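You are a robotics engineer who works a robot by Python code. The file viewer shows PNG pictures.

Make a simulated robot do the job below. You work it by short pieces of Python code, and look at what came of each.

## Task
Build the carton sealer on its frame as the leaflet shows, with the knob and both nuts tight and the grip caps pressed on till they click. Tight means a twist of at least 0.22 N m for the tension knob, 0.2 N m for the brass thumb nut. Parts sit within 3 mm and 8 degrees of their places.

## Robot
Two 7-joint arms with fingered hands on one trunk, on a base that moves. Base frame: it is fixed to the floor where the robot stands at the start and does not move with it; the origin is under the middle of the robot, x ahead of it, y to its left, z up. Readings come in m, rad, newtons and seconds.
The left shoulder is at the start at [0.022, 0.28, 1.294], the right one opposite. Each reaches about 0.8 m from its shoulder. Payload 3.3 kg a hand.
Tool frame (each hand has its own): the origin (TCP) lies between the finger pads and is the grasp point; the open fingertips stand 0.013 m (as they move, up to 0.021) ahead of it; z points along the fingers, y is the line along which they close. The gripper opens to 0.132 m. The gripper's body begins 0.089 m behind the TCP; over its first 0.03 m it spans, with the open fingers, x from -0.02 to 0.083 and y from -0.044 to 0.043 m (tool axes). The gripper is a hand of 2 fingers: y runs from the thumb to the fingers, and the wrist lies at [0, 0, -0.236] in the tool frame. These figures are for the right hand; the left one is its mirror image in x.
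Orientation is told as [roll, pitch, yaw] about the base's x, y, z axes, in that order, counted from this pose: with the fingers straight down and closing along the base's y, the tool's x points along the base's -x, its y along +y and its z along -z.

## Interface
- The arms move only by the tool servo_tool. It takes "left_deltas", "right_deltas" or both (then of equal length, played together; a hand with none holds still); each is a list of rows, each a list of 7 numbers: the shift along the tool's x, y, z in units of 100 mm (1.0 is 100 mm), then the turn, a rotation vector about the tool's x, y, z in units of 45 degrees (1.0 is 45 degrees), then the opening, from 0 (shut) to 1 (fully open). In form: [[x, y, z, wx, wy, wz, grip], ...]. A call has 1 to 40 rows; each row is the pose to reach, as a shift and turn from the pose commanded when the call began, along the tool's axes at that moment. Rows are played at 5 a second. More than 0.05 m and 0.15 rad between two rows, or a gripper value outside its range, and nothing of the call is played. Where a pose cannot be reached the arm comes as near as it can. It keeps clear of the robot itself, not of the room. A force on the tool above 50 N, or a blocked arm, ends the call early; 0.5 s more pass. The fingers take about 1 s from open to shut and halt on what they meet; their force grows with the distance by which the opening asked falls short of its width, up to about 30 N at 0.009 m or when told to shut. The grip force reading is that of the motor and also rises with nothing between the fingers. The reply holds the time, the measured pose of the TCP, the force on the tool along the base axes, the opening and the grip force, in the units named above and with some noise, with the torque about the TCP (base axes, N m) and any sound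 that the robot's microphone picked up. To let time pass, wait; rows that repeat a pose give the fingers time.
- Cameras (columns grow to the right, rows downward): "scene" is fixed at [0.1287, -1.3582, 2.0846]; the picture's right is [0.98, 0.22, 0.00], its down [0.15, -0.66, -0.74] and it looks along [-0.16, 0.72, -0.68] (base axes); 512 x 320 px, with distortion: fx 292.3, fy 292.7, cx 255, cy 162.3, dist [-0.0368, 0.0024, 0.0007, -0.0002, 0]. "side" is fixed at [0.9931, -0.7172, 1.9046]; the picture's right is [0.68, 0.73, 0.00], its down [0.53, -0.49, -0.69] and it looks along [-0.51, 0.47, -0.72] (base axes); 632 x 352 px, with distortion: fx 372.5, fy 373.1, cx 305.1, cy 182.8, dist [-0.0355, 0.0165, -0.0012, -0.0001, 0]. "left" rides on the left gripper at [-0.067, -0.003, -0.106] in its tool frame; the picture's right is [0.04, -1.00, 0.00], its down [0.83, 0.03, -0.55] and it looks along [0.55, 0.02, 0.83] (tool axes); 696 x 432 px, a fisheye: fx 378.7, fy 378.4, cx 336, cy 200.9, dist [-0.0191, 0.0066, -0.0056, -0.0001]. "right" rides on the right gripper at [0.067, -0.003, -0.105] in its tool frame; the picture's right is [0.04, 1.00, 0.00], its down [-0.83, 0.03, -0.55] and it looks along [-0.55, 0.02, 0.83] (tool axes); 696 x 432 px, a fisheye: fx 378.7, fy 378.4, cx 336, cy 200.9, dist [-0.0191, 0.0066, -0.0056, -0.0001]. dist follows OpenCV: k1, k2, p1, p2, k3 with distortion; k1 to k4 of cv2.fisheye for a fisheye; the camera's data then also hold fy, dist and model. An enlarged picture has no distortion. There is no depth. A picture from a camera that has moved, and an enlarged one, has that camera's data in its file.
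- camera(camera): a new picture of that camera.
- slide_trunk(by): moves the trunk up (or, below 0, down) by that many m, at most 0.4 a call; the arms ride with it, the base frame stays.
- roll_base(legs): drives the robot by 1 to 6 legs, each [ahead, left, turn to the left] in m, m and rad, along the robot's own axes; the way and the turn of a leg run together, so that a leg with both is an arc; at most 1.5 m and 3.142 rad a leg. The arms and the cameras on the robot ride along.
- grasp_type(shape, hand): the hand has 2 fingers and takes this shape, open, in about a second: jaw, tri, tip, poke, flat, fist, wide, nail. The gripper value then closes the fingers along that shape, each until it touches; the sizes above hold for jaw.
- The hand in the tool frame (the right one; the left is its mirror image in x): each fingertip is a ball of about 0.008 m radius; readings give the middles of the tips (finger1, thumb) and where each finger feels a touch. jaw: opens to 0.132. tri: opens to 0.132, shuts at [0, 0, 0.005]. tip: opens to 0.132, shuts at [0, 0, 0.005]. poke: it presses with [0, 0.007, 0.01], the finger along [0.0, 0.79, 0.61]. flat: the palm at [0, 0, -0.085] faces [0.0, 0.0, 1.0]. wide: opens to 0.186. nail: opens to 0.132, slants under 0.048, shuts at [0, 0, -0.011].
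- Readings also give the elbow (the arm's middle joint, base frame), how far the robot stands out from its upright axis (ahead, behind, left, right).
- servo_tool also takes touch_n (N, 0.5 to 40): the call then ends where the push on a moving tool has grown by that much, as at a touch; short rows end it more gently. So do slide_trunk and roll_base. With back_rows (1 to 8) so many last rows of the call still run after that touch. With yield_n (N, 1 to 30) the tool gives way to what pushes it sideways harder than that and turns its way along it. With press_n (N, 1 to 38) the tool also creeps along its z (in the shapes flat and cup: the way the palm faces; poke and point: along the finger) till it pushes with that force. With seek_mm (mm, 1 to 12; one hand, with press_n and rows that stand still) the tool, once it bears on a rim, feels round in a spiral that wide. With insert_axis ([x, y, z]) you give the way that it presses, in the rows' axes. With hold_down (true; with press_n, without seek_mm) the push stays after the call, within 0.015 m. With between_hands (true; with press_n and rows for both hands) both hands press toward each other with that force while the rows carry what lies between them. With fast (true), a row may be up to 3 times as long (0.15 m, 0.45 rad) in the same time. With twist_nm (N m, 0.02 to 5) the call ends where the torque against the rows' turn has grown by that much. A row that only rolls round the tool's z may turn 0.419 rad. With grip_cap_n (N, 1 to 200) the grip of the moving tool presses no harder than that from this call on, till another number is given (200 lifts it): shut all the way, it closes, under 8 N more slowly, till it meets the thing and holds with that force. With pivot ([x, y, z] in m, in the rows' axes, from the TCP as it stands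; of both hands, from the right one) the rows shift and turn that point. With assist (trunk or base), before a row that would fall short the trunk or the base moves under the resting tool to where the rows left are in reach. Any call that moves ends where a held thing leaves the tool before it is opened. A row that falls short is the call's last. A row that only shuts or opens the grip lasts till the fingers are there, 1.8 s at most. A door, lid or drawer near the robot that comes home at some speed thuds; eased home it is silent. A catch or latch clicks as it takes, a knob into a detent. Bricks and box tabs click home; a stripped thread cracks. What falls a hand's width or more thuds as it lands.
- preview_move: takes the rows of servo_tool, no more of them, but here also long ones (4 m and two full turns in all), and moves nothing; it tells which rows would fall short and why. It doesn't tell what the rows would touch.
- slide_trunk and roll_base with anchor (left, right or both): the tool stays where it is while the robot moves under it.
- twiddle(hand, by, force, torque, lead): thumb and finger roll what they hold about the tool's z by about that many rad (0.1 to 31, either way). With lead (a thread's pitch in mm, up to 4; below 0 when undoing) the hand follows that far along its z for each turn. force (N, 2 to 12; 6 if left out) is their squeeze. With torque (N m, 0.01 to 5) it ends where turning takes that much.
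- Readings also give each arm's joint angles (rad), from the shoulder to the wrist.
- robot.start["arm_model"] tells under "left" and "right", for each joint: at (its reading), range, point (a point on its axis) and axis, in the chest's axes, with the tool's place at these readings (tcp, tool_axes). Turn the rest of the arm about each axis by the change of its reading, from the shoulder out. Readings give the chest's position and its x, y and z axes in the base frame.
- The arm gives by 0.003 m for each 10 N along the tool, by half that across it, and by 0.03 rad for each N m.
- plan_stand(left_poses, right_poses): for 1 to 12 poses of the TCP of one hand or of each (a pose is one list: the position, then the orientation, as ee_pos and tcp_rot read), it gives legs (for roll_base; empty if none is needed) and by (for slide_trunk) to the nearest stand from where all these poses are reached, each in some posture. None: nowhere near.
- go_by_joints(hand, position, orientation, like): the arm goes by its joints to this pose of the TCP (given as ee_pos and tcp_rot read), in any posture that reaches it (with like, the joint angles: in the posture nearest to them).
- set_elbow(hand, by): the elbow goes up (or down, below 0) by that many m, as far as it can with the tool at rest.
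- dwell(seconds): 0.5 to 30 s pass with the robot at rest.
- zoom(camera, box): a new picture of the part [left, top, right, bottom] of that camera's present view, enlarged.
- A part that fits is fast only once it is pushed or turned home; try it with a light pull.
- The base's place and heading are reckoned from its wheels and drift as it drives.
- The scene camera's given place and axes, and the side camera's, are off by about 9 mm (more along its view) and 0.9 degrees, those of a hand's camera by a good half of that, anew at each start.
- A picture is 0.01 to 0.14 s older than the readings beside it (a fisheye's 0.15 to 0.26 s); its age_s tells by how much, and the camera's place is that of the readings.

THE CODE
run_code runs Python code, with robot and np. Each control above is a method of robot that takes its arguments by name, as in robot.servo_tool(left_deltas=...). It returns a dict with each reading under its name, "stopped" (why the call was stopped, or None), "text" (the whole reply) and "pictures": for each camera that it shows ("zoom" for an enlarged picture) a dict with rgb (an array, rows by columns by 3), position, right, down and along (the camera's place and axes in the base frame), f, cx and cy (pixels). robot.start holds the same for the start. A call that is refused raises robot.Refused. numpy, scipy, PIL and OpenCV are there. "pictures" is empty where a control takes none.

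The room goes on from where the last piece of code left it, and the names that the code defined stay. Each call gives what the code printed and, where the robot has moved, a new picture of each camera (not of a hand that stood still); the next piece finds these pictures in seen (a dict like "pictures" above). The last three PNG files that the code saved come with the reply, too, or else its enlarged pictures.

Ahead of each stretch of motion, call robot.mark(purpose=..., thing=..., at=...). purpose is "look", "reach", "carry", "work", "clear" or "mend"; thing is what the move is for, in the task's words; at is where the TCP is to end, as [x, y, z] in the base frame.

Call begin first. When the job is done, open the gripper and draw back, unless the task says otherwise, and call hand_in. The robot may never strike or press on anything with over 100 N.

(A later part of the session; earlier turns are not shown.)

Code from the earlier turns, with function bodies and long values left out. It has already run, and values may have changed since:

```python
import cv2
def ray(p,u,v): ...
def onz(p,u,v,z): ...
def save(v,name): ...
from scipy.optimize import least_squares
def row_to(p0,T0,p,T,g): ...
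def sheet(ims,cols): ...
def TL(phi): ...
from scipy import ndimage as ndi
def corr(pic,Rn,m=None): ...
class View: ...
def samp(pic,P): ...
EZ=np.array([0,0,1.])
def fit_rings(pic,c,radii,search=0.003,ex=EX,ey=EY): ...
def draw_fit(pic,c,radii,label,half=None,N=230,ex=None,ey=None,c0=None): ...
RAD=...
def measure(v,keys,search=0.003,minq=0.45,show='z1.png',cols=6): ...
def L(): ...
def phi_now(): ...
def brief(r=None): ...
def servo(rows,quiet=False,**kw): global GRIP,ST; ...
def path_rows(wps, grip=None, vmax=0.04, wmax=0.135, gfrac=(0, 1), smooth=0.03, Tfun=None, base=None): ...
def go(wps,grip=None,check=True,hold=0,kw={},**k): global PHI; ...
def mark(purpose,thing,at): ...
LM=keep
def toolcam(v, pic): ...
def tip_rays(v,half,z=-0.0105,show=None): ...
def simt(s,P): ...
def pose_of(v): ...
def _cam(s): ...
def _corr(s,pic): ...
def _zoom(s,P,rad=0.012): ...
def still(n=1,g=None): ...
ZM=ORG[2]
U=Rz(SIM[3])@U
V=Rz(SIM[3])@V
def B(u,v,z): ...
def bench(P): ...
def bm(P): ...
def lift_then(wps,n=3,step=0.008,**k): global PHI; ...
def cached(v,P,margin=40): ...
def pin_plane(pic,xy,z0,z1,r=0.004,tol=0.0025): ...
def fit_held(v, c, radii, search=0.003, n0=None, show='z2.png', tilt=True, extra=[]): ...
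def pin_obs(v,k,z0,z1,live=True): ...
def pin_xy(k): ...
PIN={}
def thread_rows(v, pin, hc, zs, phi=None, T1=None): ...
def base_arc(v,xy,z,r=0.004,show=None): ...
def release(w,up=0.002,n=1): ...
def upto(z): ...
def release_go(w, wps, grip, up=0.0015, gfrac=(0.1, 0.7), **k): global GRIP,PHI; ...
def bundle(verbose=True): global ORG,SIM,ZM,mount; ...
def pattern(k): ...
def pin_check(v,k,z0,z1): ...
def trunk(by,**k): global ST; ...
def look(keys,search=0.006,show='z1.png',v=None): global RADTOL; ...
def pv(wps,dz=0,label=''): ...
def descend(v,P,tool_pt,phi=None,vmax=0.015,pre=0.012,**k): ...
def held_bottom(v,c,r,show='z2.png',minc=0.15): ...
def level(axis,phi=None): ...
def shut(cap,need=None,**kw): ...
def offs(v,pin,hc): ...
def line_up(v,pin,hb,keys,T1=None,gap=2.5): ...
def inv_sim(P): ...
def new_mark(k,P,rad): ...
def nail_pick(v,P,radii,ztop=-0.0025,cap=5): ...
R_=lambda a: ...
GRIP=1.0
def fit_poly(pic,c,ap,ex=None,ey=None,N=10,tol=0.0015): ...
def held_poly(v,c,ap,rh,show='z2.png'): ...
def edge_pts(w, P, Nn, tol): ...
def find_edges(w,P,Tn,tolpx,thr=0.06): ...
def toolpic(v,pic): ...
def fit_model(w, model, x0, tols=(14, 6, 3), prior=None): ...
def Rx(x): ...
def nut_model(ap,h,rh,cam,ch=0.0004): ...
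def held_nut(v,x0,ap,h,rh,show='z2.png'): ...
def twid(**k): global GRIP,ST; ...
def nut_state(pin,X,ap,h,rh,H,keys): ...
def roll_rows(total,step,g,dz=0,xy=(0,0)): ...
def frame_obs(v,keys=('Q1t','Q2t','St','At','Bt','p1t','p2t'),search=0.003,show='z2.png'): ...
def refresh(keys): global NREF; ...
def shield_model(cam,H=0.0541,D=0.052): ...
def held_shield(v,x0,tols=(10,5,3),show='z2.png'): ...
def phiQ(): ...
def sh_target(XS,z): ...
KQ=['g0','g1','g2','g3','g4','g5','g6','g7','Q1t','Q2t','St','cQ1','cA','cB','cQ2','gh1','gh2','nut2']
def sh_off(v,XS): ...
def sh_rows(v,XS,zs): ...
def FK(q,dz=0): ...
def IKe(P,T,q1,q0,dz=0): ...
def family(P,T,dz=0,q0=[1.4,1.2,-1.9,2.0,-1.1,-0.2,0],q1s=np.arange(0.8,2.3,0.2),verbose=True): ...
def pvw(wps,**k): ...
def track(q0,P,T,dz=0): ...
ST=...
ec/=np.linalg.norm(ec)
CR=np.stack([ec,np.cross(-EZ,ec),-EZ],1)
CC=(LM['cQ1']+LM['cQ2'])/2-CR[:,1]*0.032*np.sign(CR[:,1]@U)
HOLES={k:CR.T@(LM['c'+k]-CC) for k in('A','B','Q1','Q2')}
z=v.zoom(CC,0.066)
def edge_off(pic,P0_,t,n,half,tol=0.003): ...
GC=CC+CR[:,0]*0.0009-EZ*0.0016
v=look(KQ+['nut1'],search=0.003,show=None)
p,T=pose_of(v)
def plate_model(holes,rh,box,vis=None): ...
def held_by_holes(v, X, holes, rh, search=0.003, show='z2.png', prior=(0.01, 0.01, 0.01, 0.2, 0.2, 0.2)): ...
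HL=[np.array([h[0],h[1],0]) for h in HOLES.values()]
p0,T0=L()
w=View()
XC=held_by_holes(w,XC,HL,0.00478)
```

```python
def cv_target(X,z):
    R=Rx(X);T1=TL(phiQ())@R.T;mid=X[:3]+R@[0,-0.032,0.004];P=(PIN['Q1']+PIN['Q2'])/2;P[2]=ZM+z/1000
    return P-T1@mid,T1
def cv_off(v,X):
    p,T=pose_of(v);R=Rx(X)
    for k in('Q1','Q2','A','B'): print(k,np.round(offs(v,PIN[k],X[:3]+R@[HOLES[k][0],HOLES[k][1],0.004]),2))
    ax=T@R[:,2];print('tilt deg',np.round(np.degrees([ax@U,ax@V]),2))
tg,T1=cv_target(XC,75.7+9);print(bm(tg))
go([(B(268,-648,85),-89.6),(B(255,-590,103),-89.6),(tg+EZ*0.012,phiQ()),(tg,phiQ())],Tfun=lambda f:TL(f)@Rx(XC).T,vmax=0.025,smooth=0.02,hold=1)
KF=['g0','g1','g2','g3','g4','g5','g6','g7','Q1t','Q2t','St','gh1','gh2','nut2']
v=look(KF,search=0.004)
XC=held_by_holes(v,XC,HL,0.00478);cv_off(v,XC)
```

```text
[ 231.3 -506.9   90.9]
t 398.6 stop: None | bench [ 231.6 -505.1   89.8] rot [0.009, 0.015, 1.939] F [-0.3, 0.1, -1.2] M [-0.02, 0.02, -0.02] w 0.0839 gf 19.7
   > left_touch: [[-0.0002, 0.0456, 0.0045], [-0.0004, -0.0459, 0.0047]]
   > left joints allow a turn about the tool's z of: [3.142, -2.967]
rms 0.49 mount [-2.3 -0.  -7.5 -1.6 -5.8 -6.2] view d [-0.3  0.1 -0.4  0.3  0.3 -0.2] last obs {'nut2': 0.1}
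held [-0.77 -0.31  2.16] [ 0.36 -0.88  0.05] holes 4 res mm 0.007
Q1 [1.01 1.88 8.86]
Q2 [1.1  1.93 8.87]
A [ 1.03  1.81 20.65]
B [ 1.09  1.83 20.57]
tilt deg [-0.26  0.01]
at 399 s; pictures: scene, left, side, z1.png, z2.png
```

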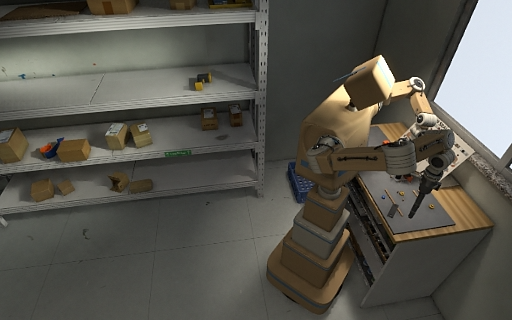

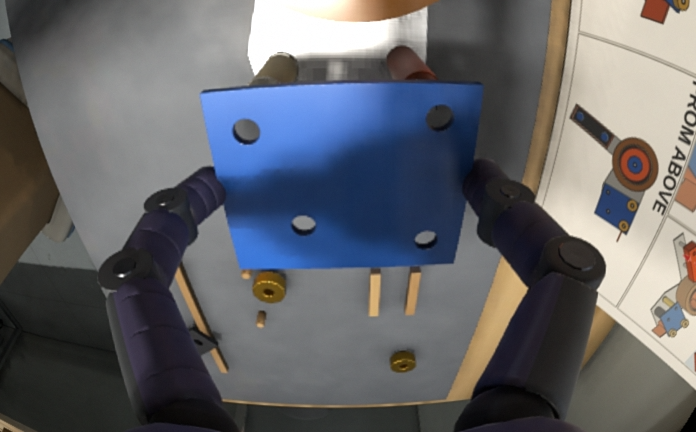

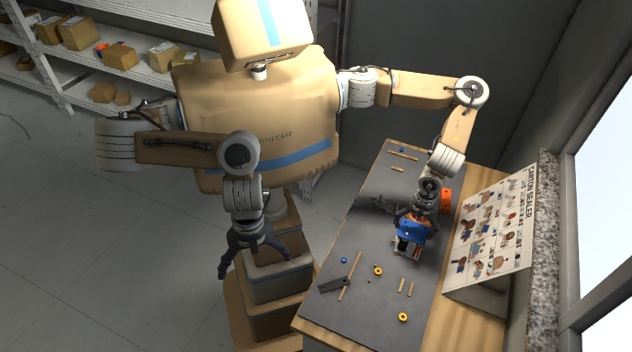

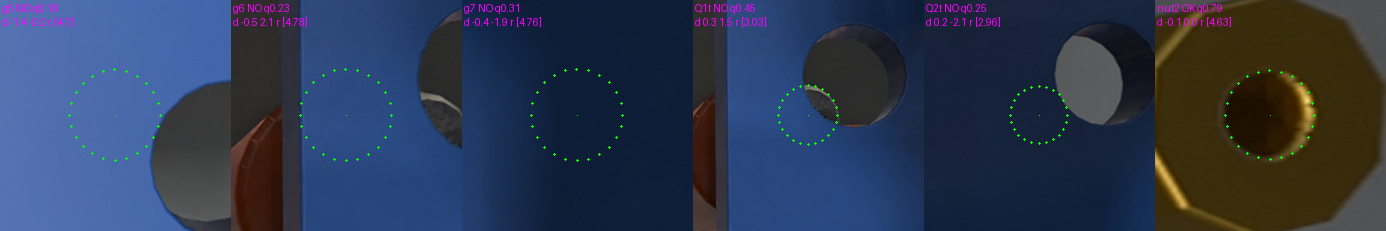

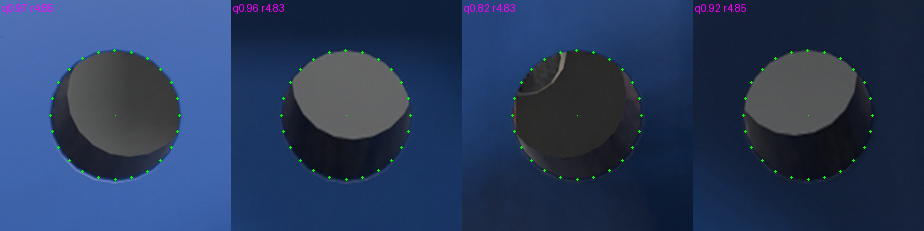

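```python
def cv_rows(v,X,zs):
    p,T=pose_of(v);return [row_to(p,T,*cv_target(X,z),GRIP) for z in zs]
servo(cv_rows(v,XC,[82,79,78,78]))
v=look(KF,search=0.003,show='z1.png')
XC=held_by_holes(v,XC,HL,0.00478,search=0.001);cv_off(v,XC)
ims=[draw_fit(v.zoom(PIN[k],0.01),PIN[k],[0.003],k,half=0.009,N=400) for k in('Q1','Q2')];save(sheet(ims,2),'z3.png')
```

```text
t 399.4 stop: None | bench [ 230.5 -508.3   85.5] rot [0.0, 0.018, 1.939] F [0.3, -0.9, 1.0] M [0.0, 0.0, 0.01] w 0.0839 gf 20.0
   > left_touch: [[-0.0006, 0.0461, 0.0055], [-0.0001, -0.0465, 0.0052]]
   > left joints allow a turn about the tool's z of: [3.142, -2.967]
rms 0.48 mount [-2.3 -0.  -7.5 -1.6 -5.8 -6.2] view d [ 0.1  0.1 -0.2  0.2  0.   0.1] last obs {'nut2': 0.0}
held [-0.8  -0.33  2.11] [ 0.33 -0.91  0.07] holes 4 res mm 0.005
Q1 [-0.38 -1.17  3.6 ]
Q2 [-0.4  -1.12  3.59]
A [-0.37 -1.11 14.83]
B [-0.4  -1.12 14.88]
tilt deg [0.24 0.02]
at 399 s; pictures: scene, left, side, z1.png, z2.png, z3.png
```

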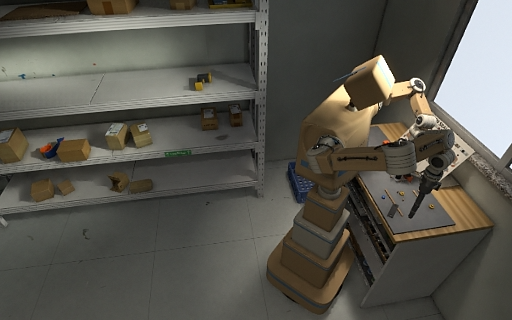

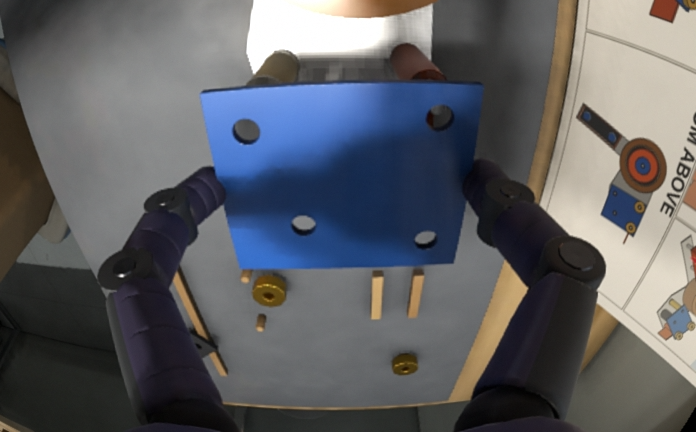

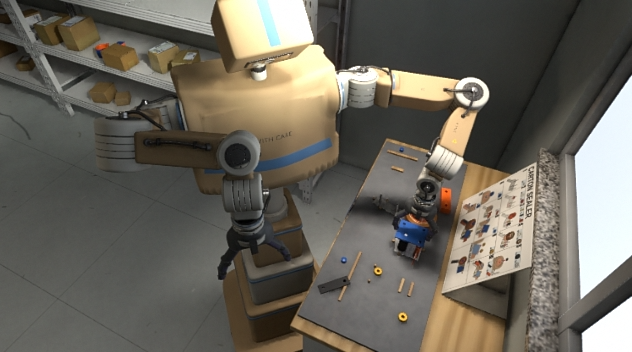

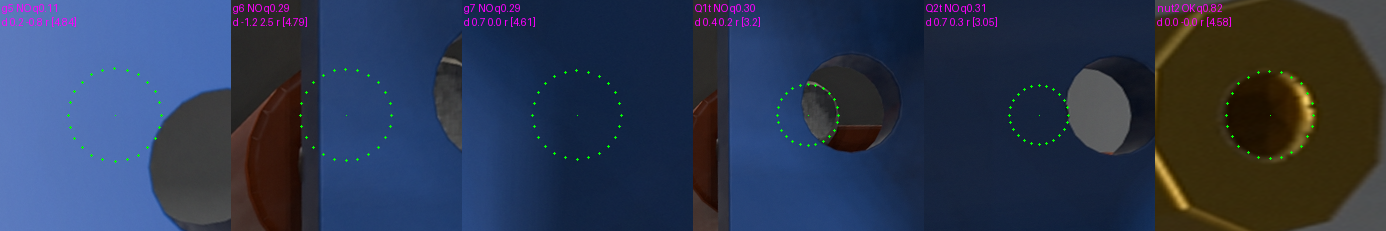

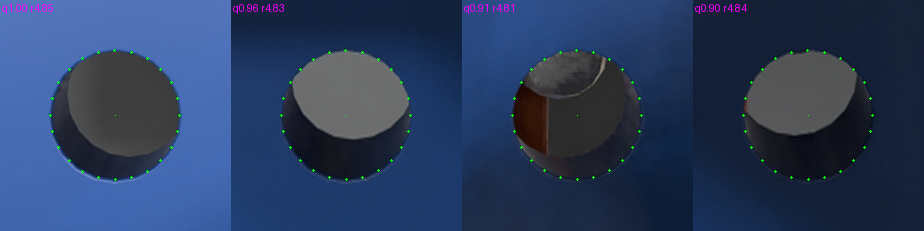

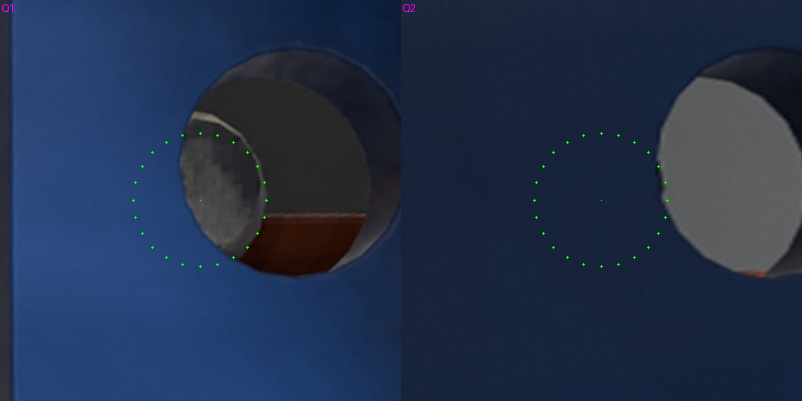

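```python
p,T=pose_of(v);corr=U*0.0005+V*0.0001
rows=[]
for z in[78.8,77.8,76.5,75,73.5,71,68,65,63,61,59,57.5,56.8]:
    tg,T1=cv_target(XC,z);rows.append(row_to(p,T,tg+corr,T1,0.0))
servo(rows,touch_n=3.5)
v=look(KF,search=0.003,show='z1.png')
XC2=held_by_holes(v,XC,HL,0.00478,search=0.001);cv_off(v,XC2)
```

```text
t 402.3 stop: None | bench [ 231.3 -506.8   62.2] rot [0.0, 0.018, 1.939] F [-0.2, 0.2, 1.2] M [0.0, -0.05, 0.01] w 0.0839 gf 19.2
   > left_touch: [[-0.0004, 0.0457, 0.0049], [0.0005, -0.0464, 0.0044]]
   > left joints allow a turn about the tool's z of: [2.967, -2.967]
Traceback (most recent call last):
  File "code41", line 9, in look
    z=v.zoom(LM[k],max(RAD[k])+search+0.002)
  File "code30", line 12, in _zoom
    c=s.cam();u,v=proj(c,np.asarray(P,float));dist=np.linalg.norm(P-c['position'])
  File "code30", line 6, in _cam
    Rd=Rot.from_rotvec(s.d[3:]).as_matrix();return _corr(s,s.base)
                                                   ~~~~~^^^^^^^^^^
  File "code30", line 10, in _corr
    return corr(w,Rd@s.Rn)
TypeError: 'numpy.ndarray' object is not callable
at 402 s; pictures: scene, left, side
```

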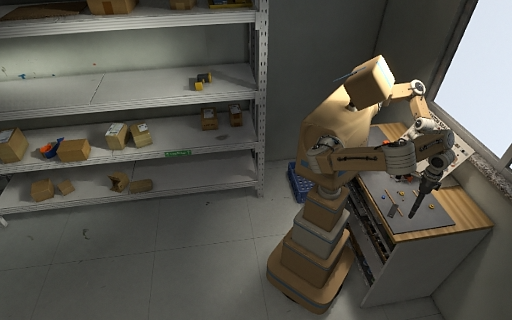

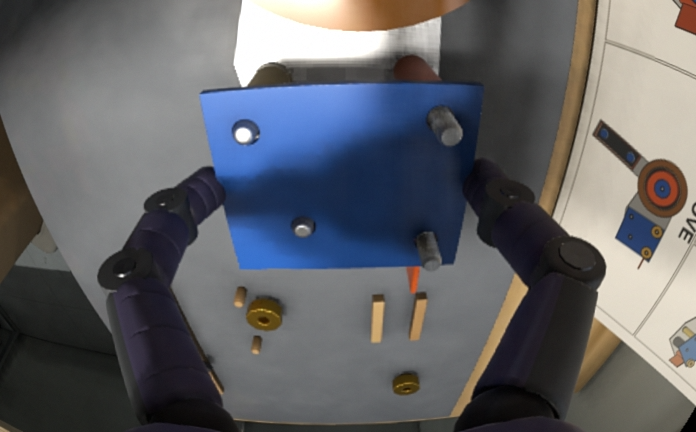

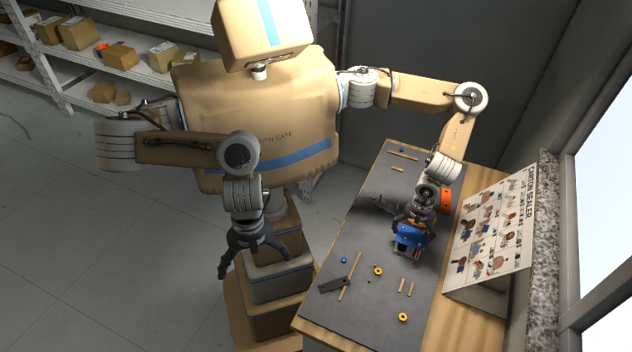

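```python
import linecache,ast
def find_def(name):
    out=[]
    for i in range(1,200):
        src=''.join(linecache.getlines('code%d'%i))
        if 'def %s('%name in src:
            for n in ast.parse(src).body:
                if isinstance(n,ast.FunctionDef) and n.name==name: out.append((i,ast.get_source_segment(src,n)))
    return out
for i,s in find_def('corr'): print(i,s)
exec(find_def('corr')[-1][1])
v=look(KF,search=0.003,show='z1.png')
XC2=held_by_holes(v,XC,HL,0.00478,search=0.001);cv_off(v,XC2)
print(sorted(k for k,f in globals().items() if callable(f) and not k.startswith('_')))
```

```text
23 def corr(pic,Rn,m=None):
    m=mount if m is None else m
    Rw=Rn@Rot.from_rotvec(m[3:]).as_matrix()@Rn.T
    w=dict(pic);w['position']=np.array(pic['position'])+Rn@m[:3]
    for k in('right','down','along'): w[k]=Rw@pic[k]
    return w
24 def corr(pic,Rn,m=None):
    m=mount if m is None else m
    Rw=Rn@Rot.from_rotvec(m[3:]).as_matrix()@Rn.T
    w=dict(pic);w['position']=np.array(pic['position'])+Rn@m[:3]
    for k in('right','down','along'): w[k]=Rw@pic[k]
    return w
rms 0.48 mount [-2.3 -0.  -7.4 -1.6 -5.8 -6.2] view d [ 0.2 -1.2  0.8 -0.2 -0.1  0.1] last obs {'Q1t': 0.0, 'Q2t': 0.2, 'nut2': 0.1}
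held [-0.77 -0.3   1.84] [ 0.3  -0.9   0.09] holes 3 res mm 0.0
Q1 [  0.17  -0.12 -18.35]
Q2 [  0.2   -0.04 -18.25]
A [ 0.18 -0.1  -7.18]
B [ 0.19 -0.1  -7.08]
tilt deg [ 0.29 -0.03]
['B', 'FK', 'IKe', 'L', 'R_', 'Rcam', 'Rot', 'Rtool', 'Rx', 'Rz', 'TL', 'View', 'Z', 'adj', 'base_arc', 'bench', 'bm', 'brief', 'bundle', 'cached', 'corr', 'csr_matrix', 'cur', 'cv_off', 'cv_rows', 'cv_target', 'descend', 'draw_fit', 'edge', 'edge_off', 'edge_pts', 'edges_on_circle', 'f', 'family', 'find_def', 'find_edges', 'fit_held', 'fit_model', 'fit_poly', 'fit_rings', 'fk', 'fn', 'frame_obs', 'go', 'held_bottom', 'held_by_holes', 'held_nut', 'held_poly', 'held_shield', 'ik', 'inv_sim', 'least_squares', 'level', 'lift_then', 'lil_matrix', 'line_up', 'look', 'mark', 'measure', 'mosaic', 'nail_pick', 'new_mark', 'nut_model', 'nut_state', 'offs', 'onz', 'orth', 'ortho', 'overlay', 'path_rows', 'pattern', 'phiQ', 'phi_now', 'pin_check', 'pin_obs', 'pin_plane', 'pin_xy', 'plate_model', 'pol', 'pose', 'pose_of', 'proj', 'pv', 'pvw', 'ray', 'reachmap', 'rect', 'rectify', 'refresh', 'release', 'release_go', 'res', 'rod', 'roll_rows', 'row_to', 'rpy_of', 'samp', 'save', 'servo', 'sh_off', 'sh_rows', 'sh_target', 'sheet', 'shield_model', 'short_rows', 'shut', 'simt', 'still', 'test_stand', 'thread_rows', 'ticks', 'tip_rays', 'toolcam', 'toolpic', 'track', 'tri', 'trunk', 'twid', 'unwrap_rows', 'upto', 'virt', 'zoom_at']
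at 402 s; pictures: z1.png, z2.png
```

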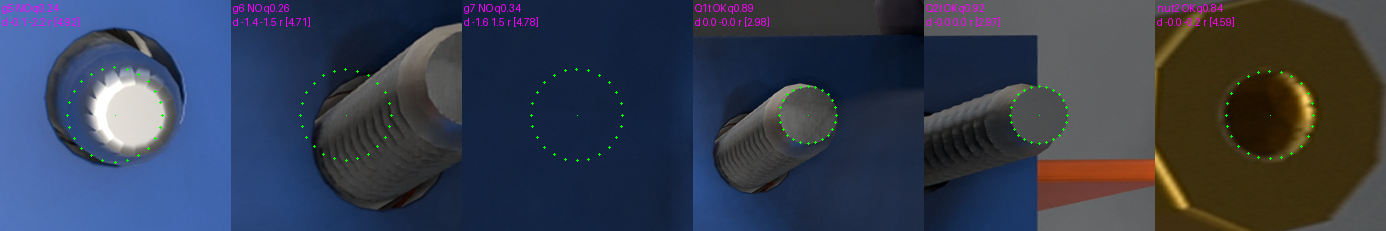

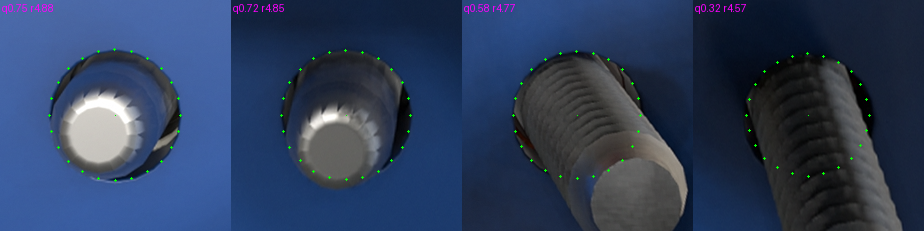

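```python
p,T=pose_of(v);cam=toolpic(v,v.cam())
def on_x(px,x=-0.011):
    o,d=ray(cam,*px);return np.round((o+d*(x-o[0])/d[0])*1000,1)
for name,pts in(('28mm',[(230,190),(443,191),(165,253),(532,241)]),('45mm',[(208,191),(466,189),(144,262),(548,245)]),('1mm',[(262,186),(404,188),(193,248),(495,238)])):
    print(name,[on_x(a) for a in pts])
z=v.zoom(LM['nut1']+EZ*0.0,0.05);save(z,'z1.png')
for k in('nut1','nut2'):
    zz=v.zoom(LM[k],0.018);c,an,ap,qq=fit_poly(zz,LM[k],0.0122);print(k,np.round(bm(c),1),an,ap,qq)
for px in[(237,303),(255,349)]:
    print([np.round(bm(onz(v.cam(),*px,ZM+h)),1) for h in(0.012,0.016,0.02)])
```

```text
28mm [array([-11. ,  35.7, -13.5]), array([-11. , -30. , -17.7]), array([-11. ,  46.8, -43.7]), array([-11. , -49.3, -43. ])]
45mm [array([-11. ,  43.2, -13.5]), array([-11. , -37.7, -16.9]), array([-11. ,  51.9, -47.4]), array([-11. , -53.5, -45.1])]
1mm [array([-11. ,  25.5, -11.7]), array([-11. , -18.3, -15.4]), array([-11. ,  39.2, -41.5]), array([-11. , -39.1, -40.8])]
nut1 [ 173.4 -645.5   13.9] 34.557978701110606 0.011936841442809336 0.6359832635983264
nut2 [ 285.8 -757.5   14.2] 13.192669212698608 0.011880233315291852 0.6652719665271967
[array([ 157.1, -628.3,   12. ]), array([ 158.9, -623.5,   16. ]), array([ 160.8, -618.7,   20. ])]
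[array([ 158.7, -686.1,   12. ]), array([ 160.5, -679.8,   16. ]), array([ 162.3, -673.6,   20. ])]
at 402 s; pictures: z1.png
```

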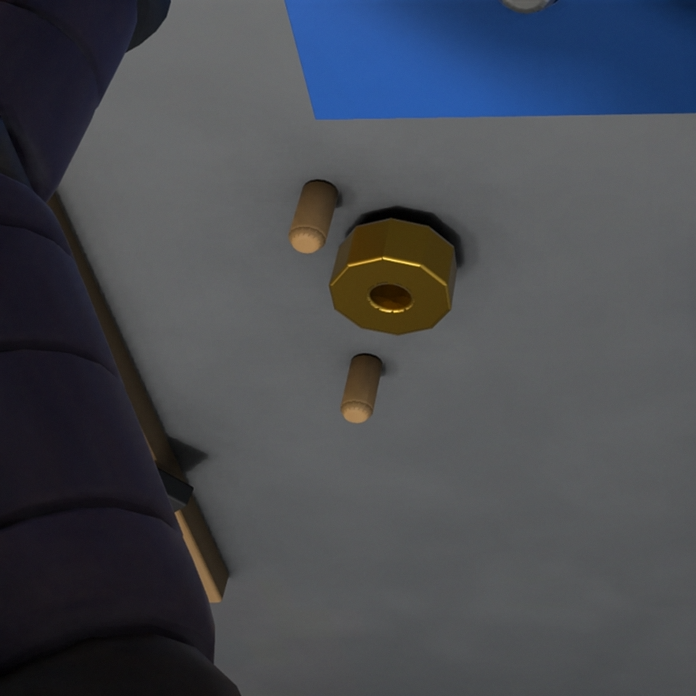

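```python
mark('clear','cover plate',upto(100))
p0,T0=L();g=0.102/0.132
servo([[0,0,0,0,0,0,g]]+[row_to(p0,T0,p0+EZ*d,T0,g) for d in(0.004,0.016,0.032)],quiet=True)
mark('reach','brass thumb nut',LM['nut1'])
go([(B(215,-545,106),-84),(B(178,-630,85),-60),(LM['nut1']+EZ*0.026,-55.4)],grip=0.036/0.132,gfrac=(0.1,0.7),hold=1)
RAD['nut1']=[0.0046]
v=look(['nut1','nut2','g7','Q2t'],search=0.004)
p,T=pose_of(v)
best=None
for a in np.radians([0,9,18,27]):
    w=toolpic(v,v.zoom(LM['nut1'],0.019));r=fit_model(w,nut_model(0.01235,0.012,0.0046,w['position']),list(T.T@(LM['nut1']-p))+[0,0,a],prior=[.002,.002,.002,.02,.02,.5])
    if best is None or r[1]>best[1]: best=r
XN=best[0];save(best[2],'z2.png');print(np.round(XN[:3]*1000,2),np.round(np.degrees(XN[3:]),1),best[1],bm(p+T@XN[:3]))
```

```text
t 406.4 stop: None | bench [ 173.4 -644.1   42.9] rot [0.004, -0.004, 2.532] F [0.2, 0.4, 0.8] M [0.05, -0.02, 0.01] w 0.0362 gf 0.1
   > left joints allow a turn about the tool's z of: [4.189, -2.094]
rms 0.48 mount [-2.3 -0.  -7.5 -1.6 -5.8 -6.2] view d [-0.1  0.3  0.1  0.1  0.   0.1] last obs {'g7': 0.0}
[ 3.36  0.44 30.58] [-1.2  1.7 17.8] 0.6277777777777778 [ 174.3 -647.1   11. ]
at 406 s; pictures: scene, left, side, z1.png, z2.png
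```

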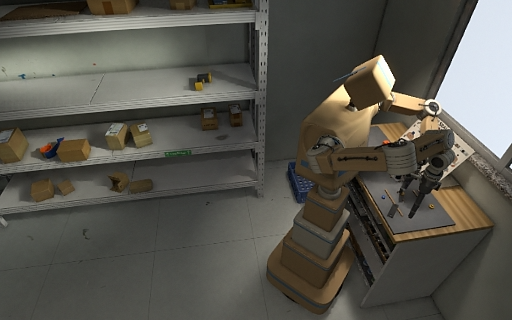

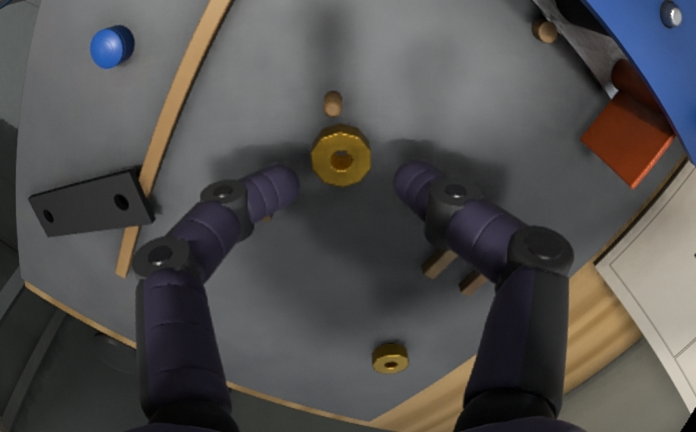

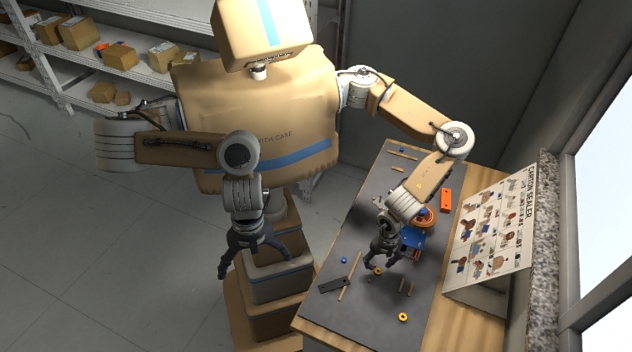

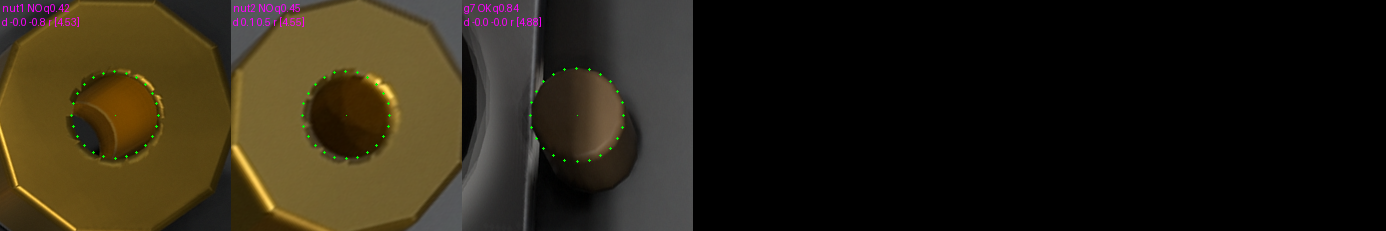

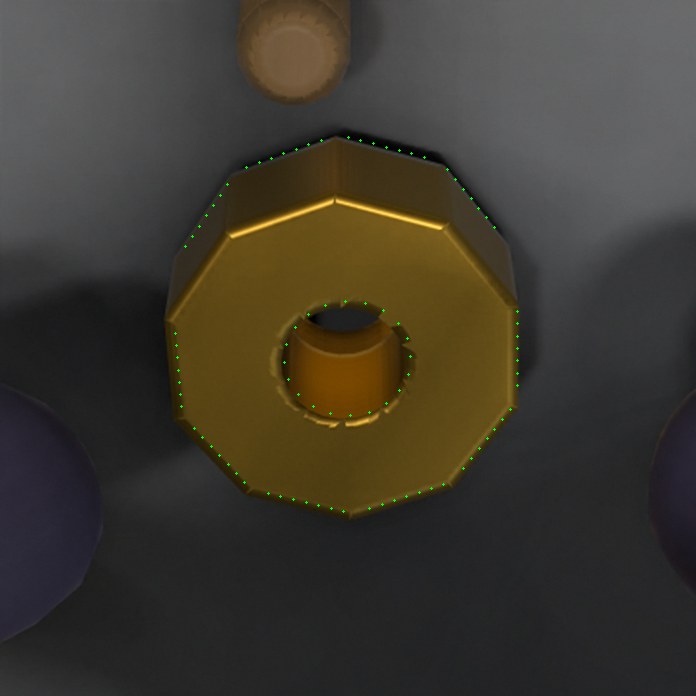

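```python
w=toolpic(v,v.zoom(LM['nut1'],0.019));c0=T.T@(LM['nut1']-p)
res_=[]
for ap in(0.0119,0.0121,0.0123):
  for h in(0.009,0.010,0.011,0.012):
    for rh in(0.0043,0.0047,0.005):
        r=fit_model(w,nut_model(ap,h,rh,w['position']),list(c0)+[0,0,np.radians(17.8)],prior=[.003,.003,.0001,.001,.001,.5]);res_.append((r[1],ap,h,rh,r[0],r[2]))
res_.sort(key=lambda a:-a[0])
for r in res_[:6]: print(np.round(r[0],2),r[1:4],np.round(r[4][:3]*1000,2),np.round(bm(p+T@r[4][:3]),2))
save(res_[0][5],'z2.png')
```

```text
0.69 (0.0119, 0.012, 0.0047) [ 1.45  0.52 26.43] [ 173.2 -645.6   15.1]
0.68 (0.0121, 0.01, 0.005) [ 0.21  0.96 24.76] [ 172.2 -644.8   16.8]
0.68 (0.0121, 0.012, 0.005) [ 2.64  0.56 28.69] [ 173.8 -646.5   12.9]
0.67 (0.0119, 0.009, 0.0043) [-1.72  0.71 21.37] [ 171.3 -643.1   20.2]
0.67 (0.0121, 0.009, 0.005) [-0.68  0.74 23.43] [ 171.9 -643.9   18.1]
0.67 (0.0123, 0.009, 0.0043) [ 0.4   0.77 25.56] [ 172.4 -644.8   16. ]
at 406 s; pictures: z2.png
```

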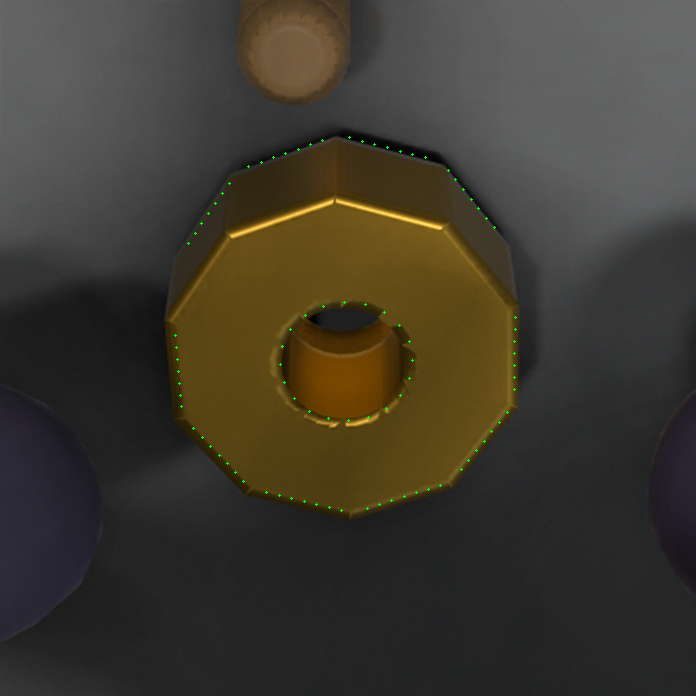

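```python
def brass(w):
    a=cv2.GaussianBlur(w['rgb'].astype(np.float32),(0,0),1.0);c=(a[...,0]-a[...,2])/(a.sum(2)+25)
    o=dict(w);o['rgb']=np.repeat((np.clip(c/0.2,0,1)**2*255).astype(np.uint8)[...,None],3,2);return o
def nut_sil(ap,h,cam,ch=0.0004):
    m=nut_model(ap,h,0.0045,cam,ch)
    def model(x,sel):
        if sel is None: return m(x,None)
        P,T_=m(x,sel);return P[:140],T_[:140]
    return model
def fit_nut(w,x0,ap=0.01236,h=0.012,prior=[.003,.003,.003,.01,.01,.5],show='z2.png'):
    wb=brass(w);x,q,im=fit_model(wb,nut_sil(ap,h,w['position']),x0,tols=(24,10,5,3),prior=prior)
    if show:
        m=(im[...,1]==255)&(im[...,0]==0);a=w['rgb'].copy();a[m]=(0,255,0);save(a,show)
    return x,q
for ap in(0.0121,0.01236):
  for h in(0.010,0.011,0.012,0.013):
    x,qq=fit_nut(w,list(c0)+[0,0,np.radians(17.8)],ap,h,[.003,.003,.003,.001,.001,.5],show=None);print(ap,h,round(qq,2),np.round(x[:3]*1000,2),np.round(np.degrees(x[3:]),1),np.round(bm(p+T@x[:3]),2))
x,qq=fit_nut(w,list(c0)+[0,0,np.radians(17.8)]);save(brass(w),'z1.png')
```

```text
0.0121 0.01 0.96 [-0.19  0.72 23.05] [-0.   0.  17.7] [ 172.2 -644.3   18.5]
0.0121 0.011 0.73 [ 0.85  0.74 24.67] [-0.  -0.  17.6] [ 172.7 -645.2   16.9]
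0.0121 0.012 0.59 [ 2.02  0.65 26.57] [ 0.  -0.  17.6] [ 173.4 -646.1   15. ]
0.0121 0.013 0.49 [ 2.22  0.83 26.88] [ 0.  -0.  17.6] [ 173.4 -646.4   14.7]
0.01236 0.01 1.0 [ 1.17  0.76 25.7 ] [ 0.   0.  17.6] [ 172.9 -645.5   15.9]
0.01236 0.011 0.77 [ 2.15  0.76 27.2 ] [-0.  -0.  17.6] [ 173.4 -646.3   14.3]
0.01236 0.012 0.59 [ 3.26  0.72 29.01] [-0.  -0.  17.6] [ 174.1 -647.2   12.5]
0.01236 0.013 0.54 [ 4.4   0.63 30.85] [-0.  -0.  17.6] [ 174.8 -648.    10.7]
at 406 s; pictures: z2.png, z1.png
```

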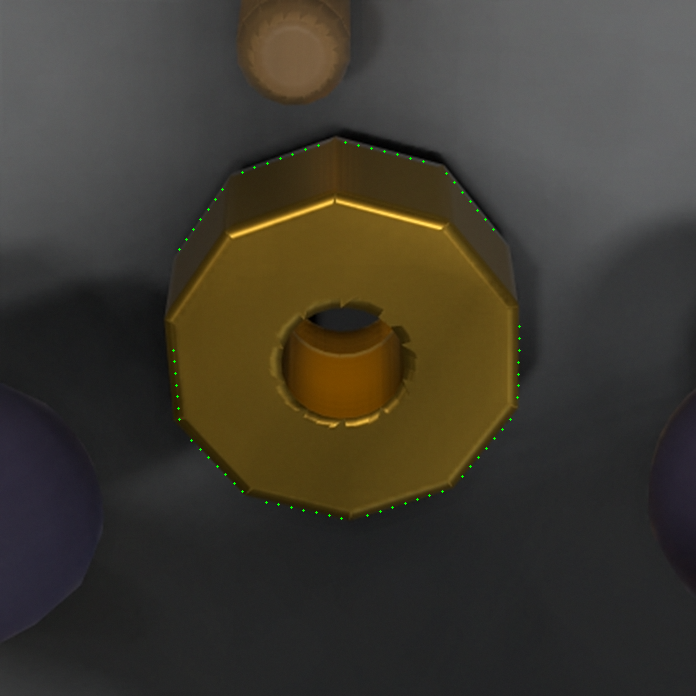

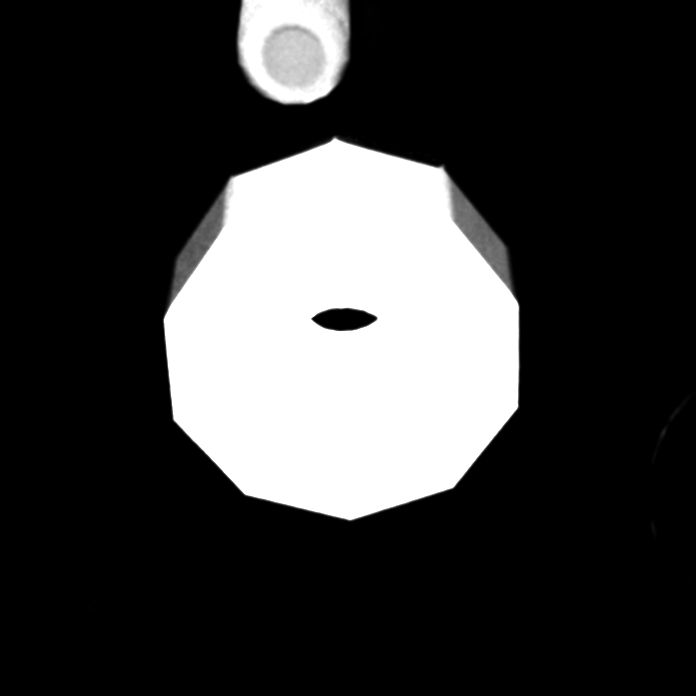

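```python
NAP,NH,NT=0.0125,0.010,0.014
def nut_in_tool(v,x0,prior=[.003,.003,.003,.005,.005,.5],show='z2.png'):
    p,T=pose_of(v);w=toolpic(v,v.zoom(p+T@np.array(x0[:3])+T[:,2]*0.003,0.019));x,q=fit_nut(w,x0,NAP,NH,prior,show)
    print('nut',np.round(x[:3]*1000,2),np.round(np.degrees(x[3:]),1),'q %.2f'%q,'bench',np.round(bm(p+T@x[:3]),2));return x
XN=nut_in_tool(v,list(c0)+[0,0,np.radians(17.8)],show=None)
PN_=p+T@XN[:3]
descend(v,PN_,[0,-0.0003,0.0012],pre=0.010,vmax=0.010,kw=dict(touch_n=3))
w=View();XN=nut_in_tool(w,[0,-0.0003,0.0012,0,0,XN[5]],show='z1.png');print(ST['left_fingertips'])
```

```text
nut [ 1.92  0.8  27.31] [ 0.   0.5 17.7] q 1.00 bench [ 173.2 -646.1   14.2]
t 408.0 stop: None | bench [ 172.3 -647.8   14. ] rot [-0.001, -0.004, 2.533] F [-0.1, 0.2, -0.5] M [0.0, -0.01, -0.02] w 0.0359 gf 0.0
   > left joints allow a turn about the tool's z of: [4.014, -2.094]
nut [-0.26 -1.27  1.61] [-0.1  0.7 17.7] q 0.99 bench [ 174.3 -645.5   13.9]
[[-0.0003, 0.0253, 0.005], [-0.0002, -0.0271, 0.005]]
at 408 s; pictures: scene, left, side, z1.png
```

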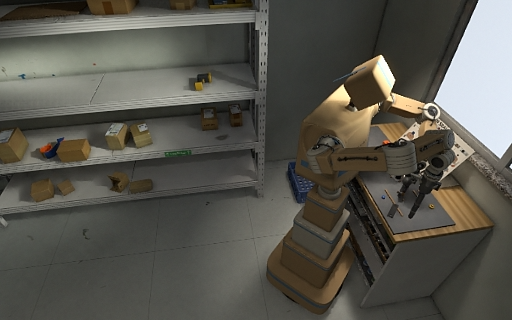

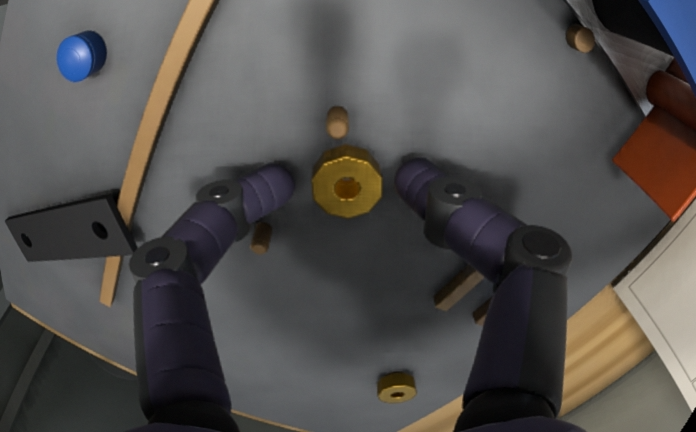

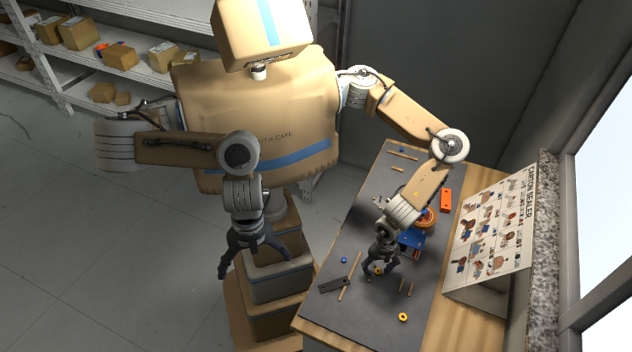

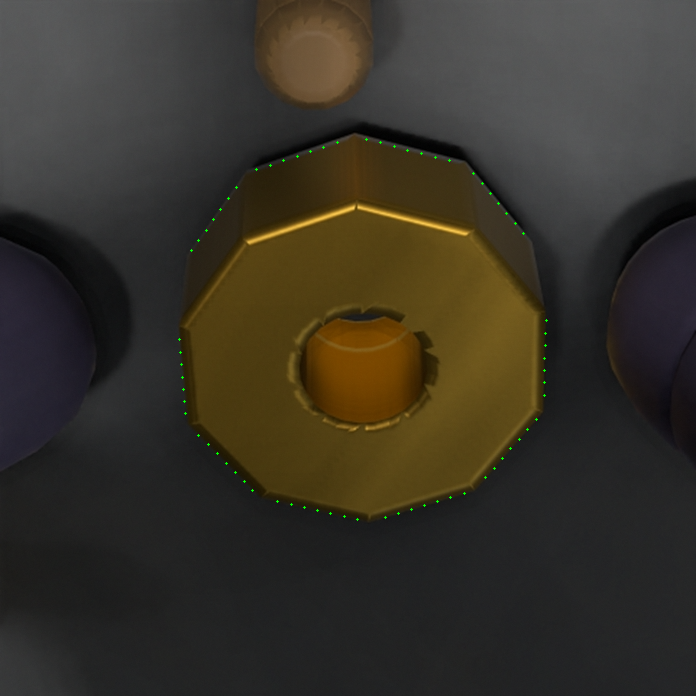

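```python
mark('carry','brass thumb nut',PIN['Q1']+EZ*0.008)
shut(12)
p0,T0=L();servo([row_to(p0,T0,p0+EZ*d,T0,0.0) for d in(0.003,0.009,0.017,0.022)])
w=View();XN=nut_in_tool(w,[0,-0.0005,0.0012,0,0,XN[5]],prior=[.003,.003,.003,.03,.03,.5],show='z1.png')
assert ST['left_grip_force']>8 and abs(XN[2]-0.001)<0.003
for k in('A','B'): new_mark(k+'t',PIN[k],[0.00205])
hb=XN[:3]+Rx(XN)@[0,0,NT]
tg=PIN['Q1']+EZ*0.010-TL(-55)@hb
go([(B(178,-632,90),-55),(B(240,-525,112),-55),(tg+EZ*0.008,-55),(tg,-55)],vmax=0.03,smooth=0.02,hold=1)
KN=['g4','g5','g6','g7','Q1t','Q2t','St','At','Bt','nut2']
v=look(KN,search=0.004)
XN=nut_in_tool(v,XN,prior=[.003,.003,.003,.03,.03,.5]);hb=XN[:3]+Rx(XN)@[0,0,NT];print(np.round(offs(v,PIN['Q1'],hb),2))
```

```text
t 409.3 stop: None | bench [ 172.2 -648.    14. ] rot [-0.001, -0.002, 2.533] F [-0.3, -1.2, 0.0] M [0.03, 0.01, 0.01] w 0.0205 gf 11.2
   > left_mean force: [0.0, 0.07, -0.02]
   > left_touch: [[0.0007, 0.0142, 0.0052], [-0.0008, -0.0111, 0.0037]]
   > right_mean force: [-0.17, 0.04, 0.19]
   > left joints allow a turn about the tool's z of: [4.014, -2.094]
t 410.4 stop: None | bench [ 171.9 -647.2   36.9] rot [-0.001, -0.002, 2.533] F [0.6, 0.2, -0.2] M [0.01, 0.01, 0.04] w 0.0194 gf 12.1
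   > left_touch: [[0.0011, 0.0144, 0.0064], [-0.0014, -0.0107, 0.0051]]
   > left joints allow a turn about the tool's z of: [4.189, -2.094]
nut [-0.63  1.26  1.23] [ 0.7  0.5 12.8] q 0.71 bench [ 169.9 -646.4   35.9]
t 412.9 stop: None | bench [ 264.3 -477.2  101.2] rot [0.0, 0.003, 2.544] F [0.2, -0.7, -0.1] M [0.01, 0.04, 0.02] w 0.0193 gf 12.4
   > left_touch: [[0.001, 0.0143, 0.004], [-0.0009, -0.0122, 0.0049]]
   > left joints allow a turn about the tool's z of: [3.491, -2.443]
rms 0.49 mount [-2.3 -0.  -7.4 -1.6 -5.8 -6.2] view d [-0.1 -2.2  1.7 -1.2 -0.3 -0.5] last obs {'Q2t': 0.4, 'At': 0.0, 'Bt': 0.1}
nut [-0.55  1.28  1.51] [ 0.7  1.8 12.3] q 0.58 bench [ 263.1 -480.8  101.4]
[-0.04 -1.29 11.77]
at 413 s; pictures: scene, left, side, z1.png, z2.png
```

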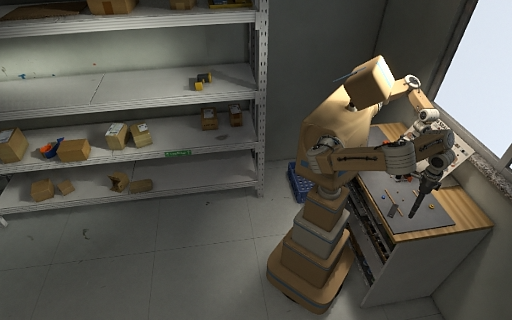

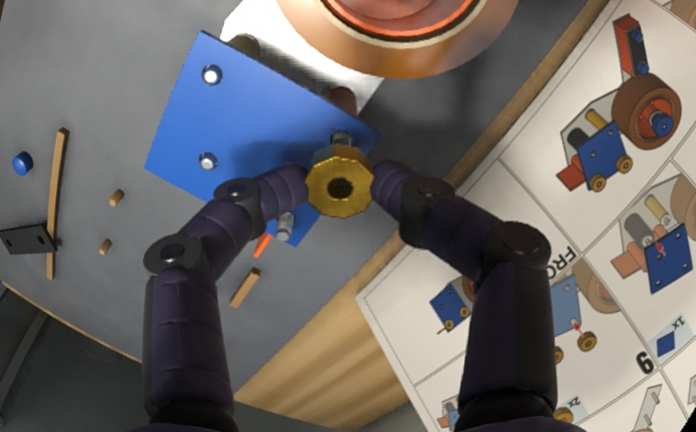

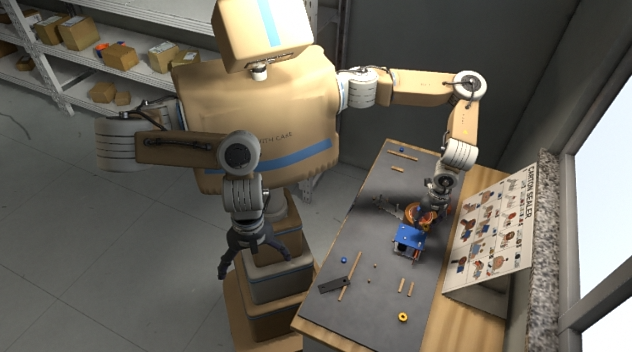

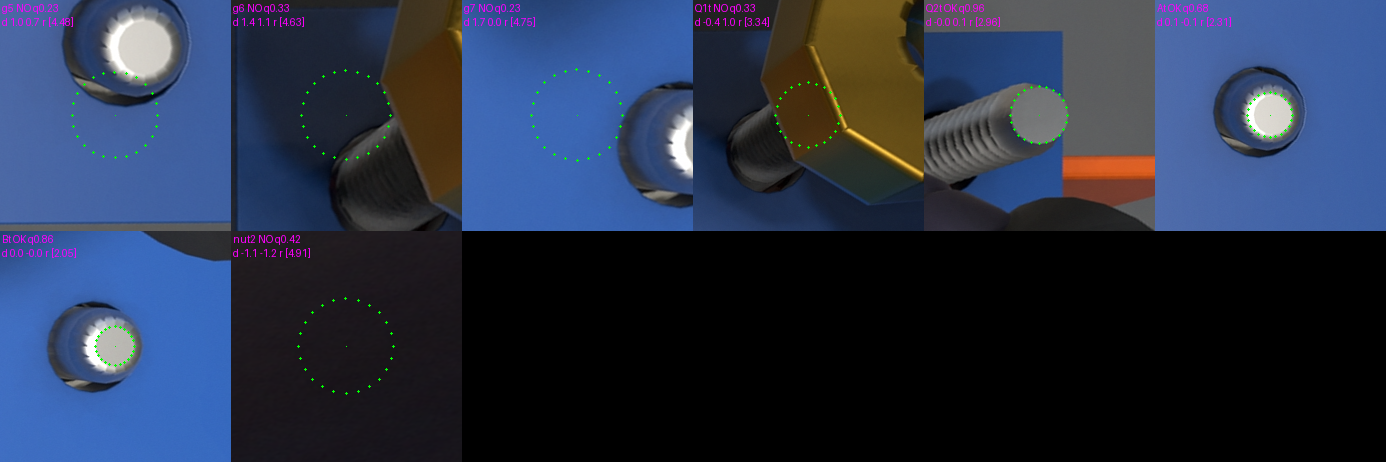

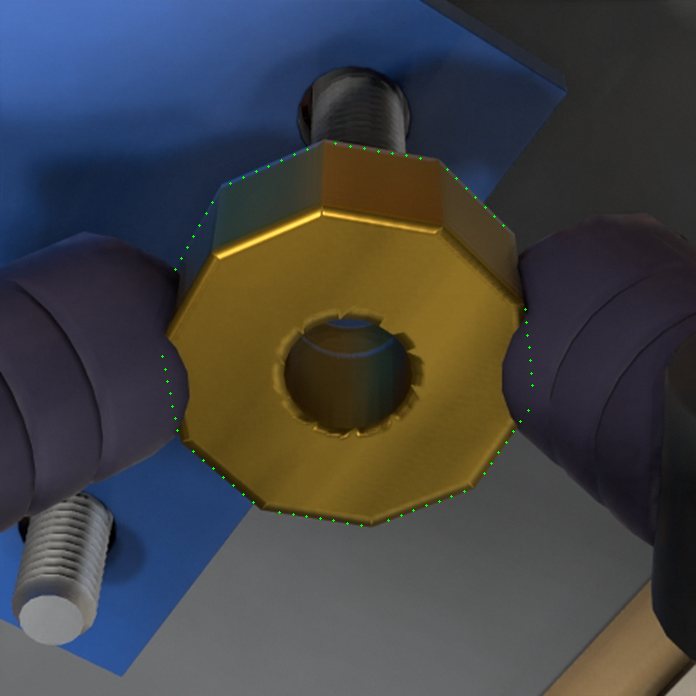

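```python
pin_check(v,'Q1',62.5,67)
XN[3:5]=np.radians([0.7,0.8]);hb=XN[:3]+Rx(XN)@[0,0,NT]
T1=level(Rx(XN)[:,2])
v=line_up(v,PIN['Q1'],hb,KN,T1=T1,gap=2.0)
pin_check(v,'Q1',62,65)
X2=nut_in_tool(v,XN,prior=[.003,.003,.001,.005,.005,.5])
```

```text
Q1 offset -0.11 dir 34 halfwidth 3.93
now off (u,v,z) [-0.18 -1.1  11.76]
t 413.7 stop: None | bench [ 265.4 -477.6   90.8] rot [0.007, -0.018, 2.537] F [0.6, 0.1, -0.5] M [0.01, 0.04, -0.05] w 0.0194 gf 12.0
   > left_touch: [[0.0013, 0.0135, 0.005], [-0.0011, -0.0108, 0.0053]]
   > left joints allow a turn about the tool's z of: [3.491, -2.443]
rms 0.49 mount [-2.3 -0.  -7.4 -1.6 -5.8 -6.2] view d [ 0.5 -0.6 -0.6 -0.1 -0.1 -0.1] last obs {'Q2t': 0.3, 'At': 0.1, 'Bt': 0.2}
left over [ 1.6   0.9  -0.45]
Q1 offset 2.13 dir 33 halfwidth 3.75
nut [-0.32  1.2   1.6 ] [ 0.6  0.8 12.4] q 0.51 bench [ 265.2 -479.1   89.1]
at 414 s; pictures: scene, left, side, z1.png, z2.png
```

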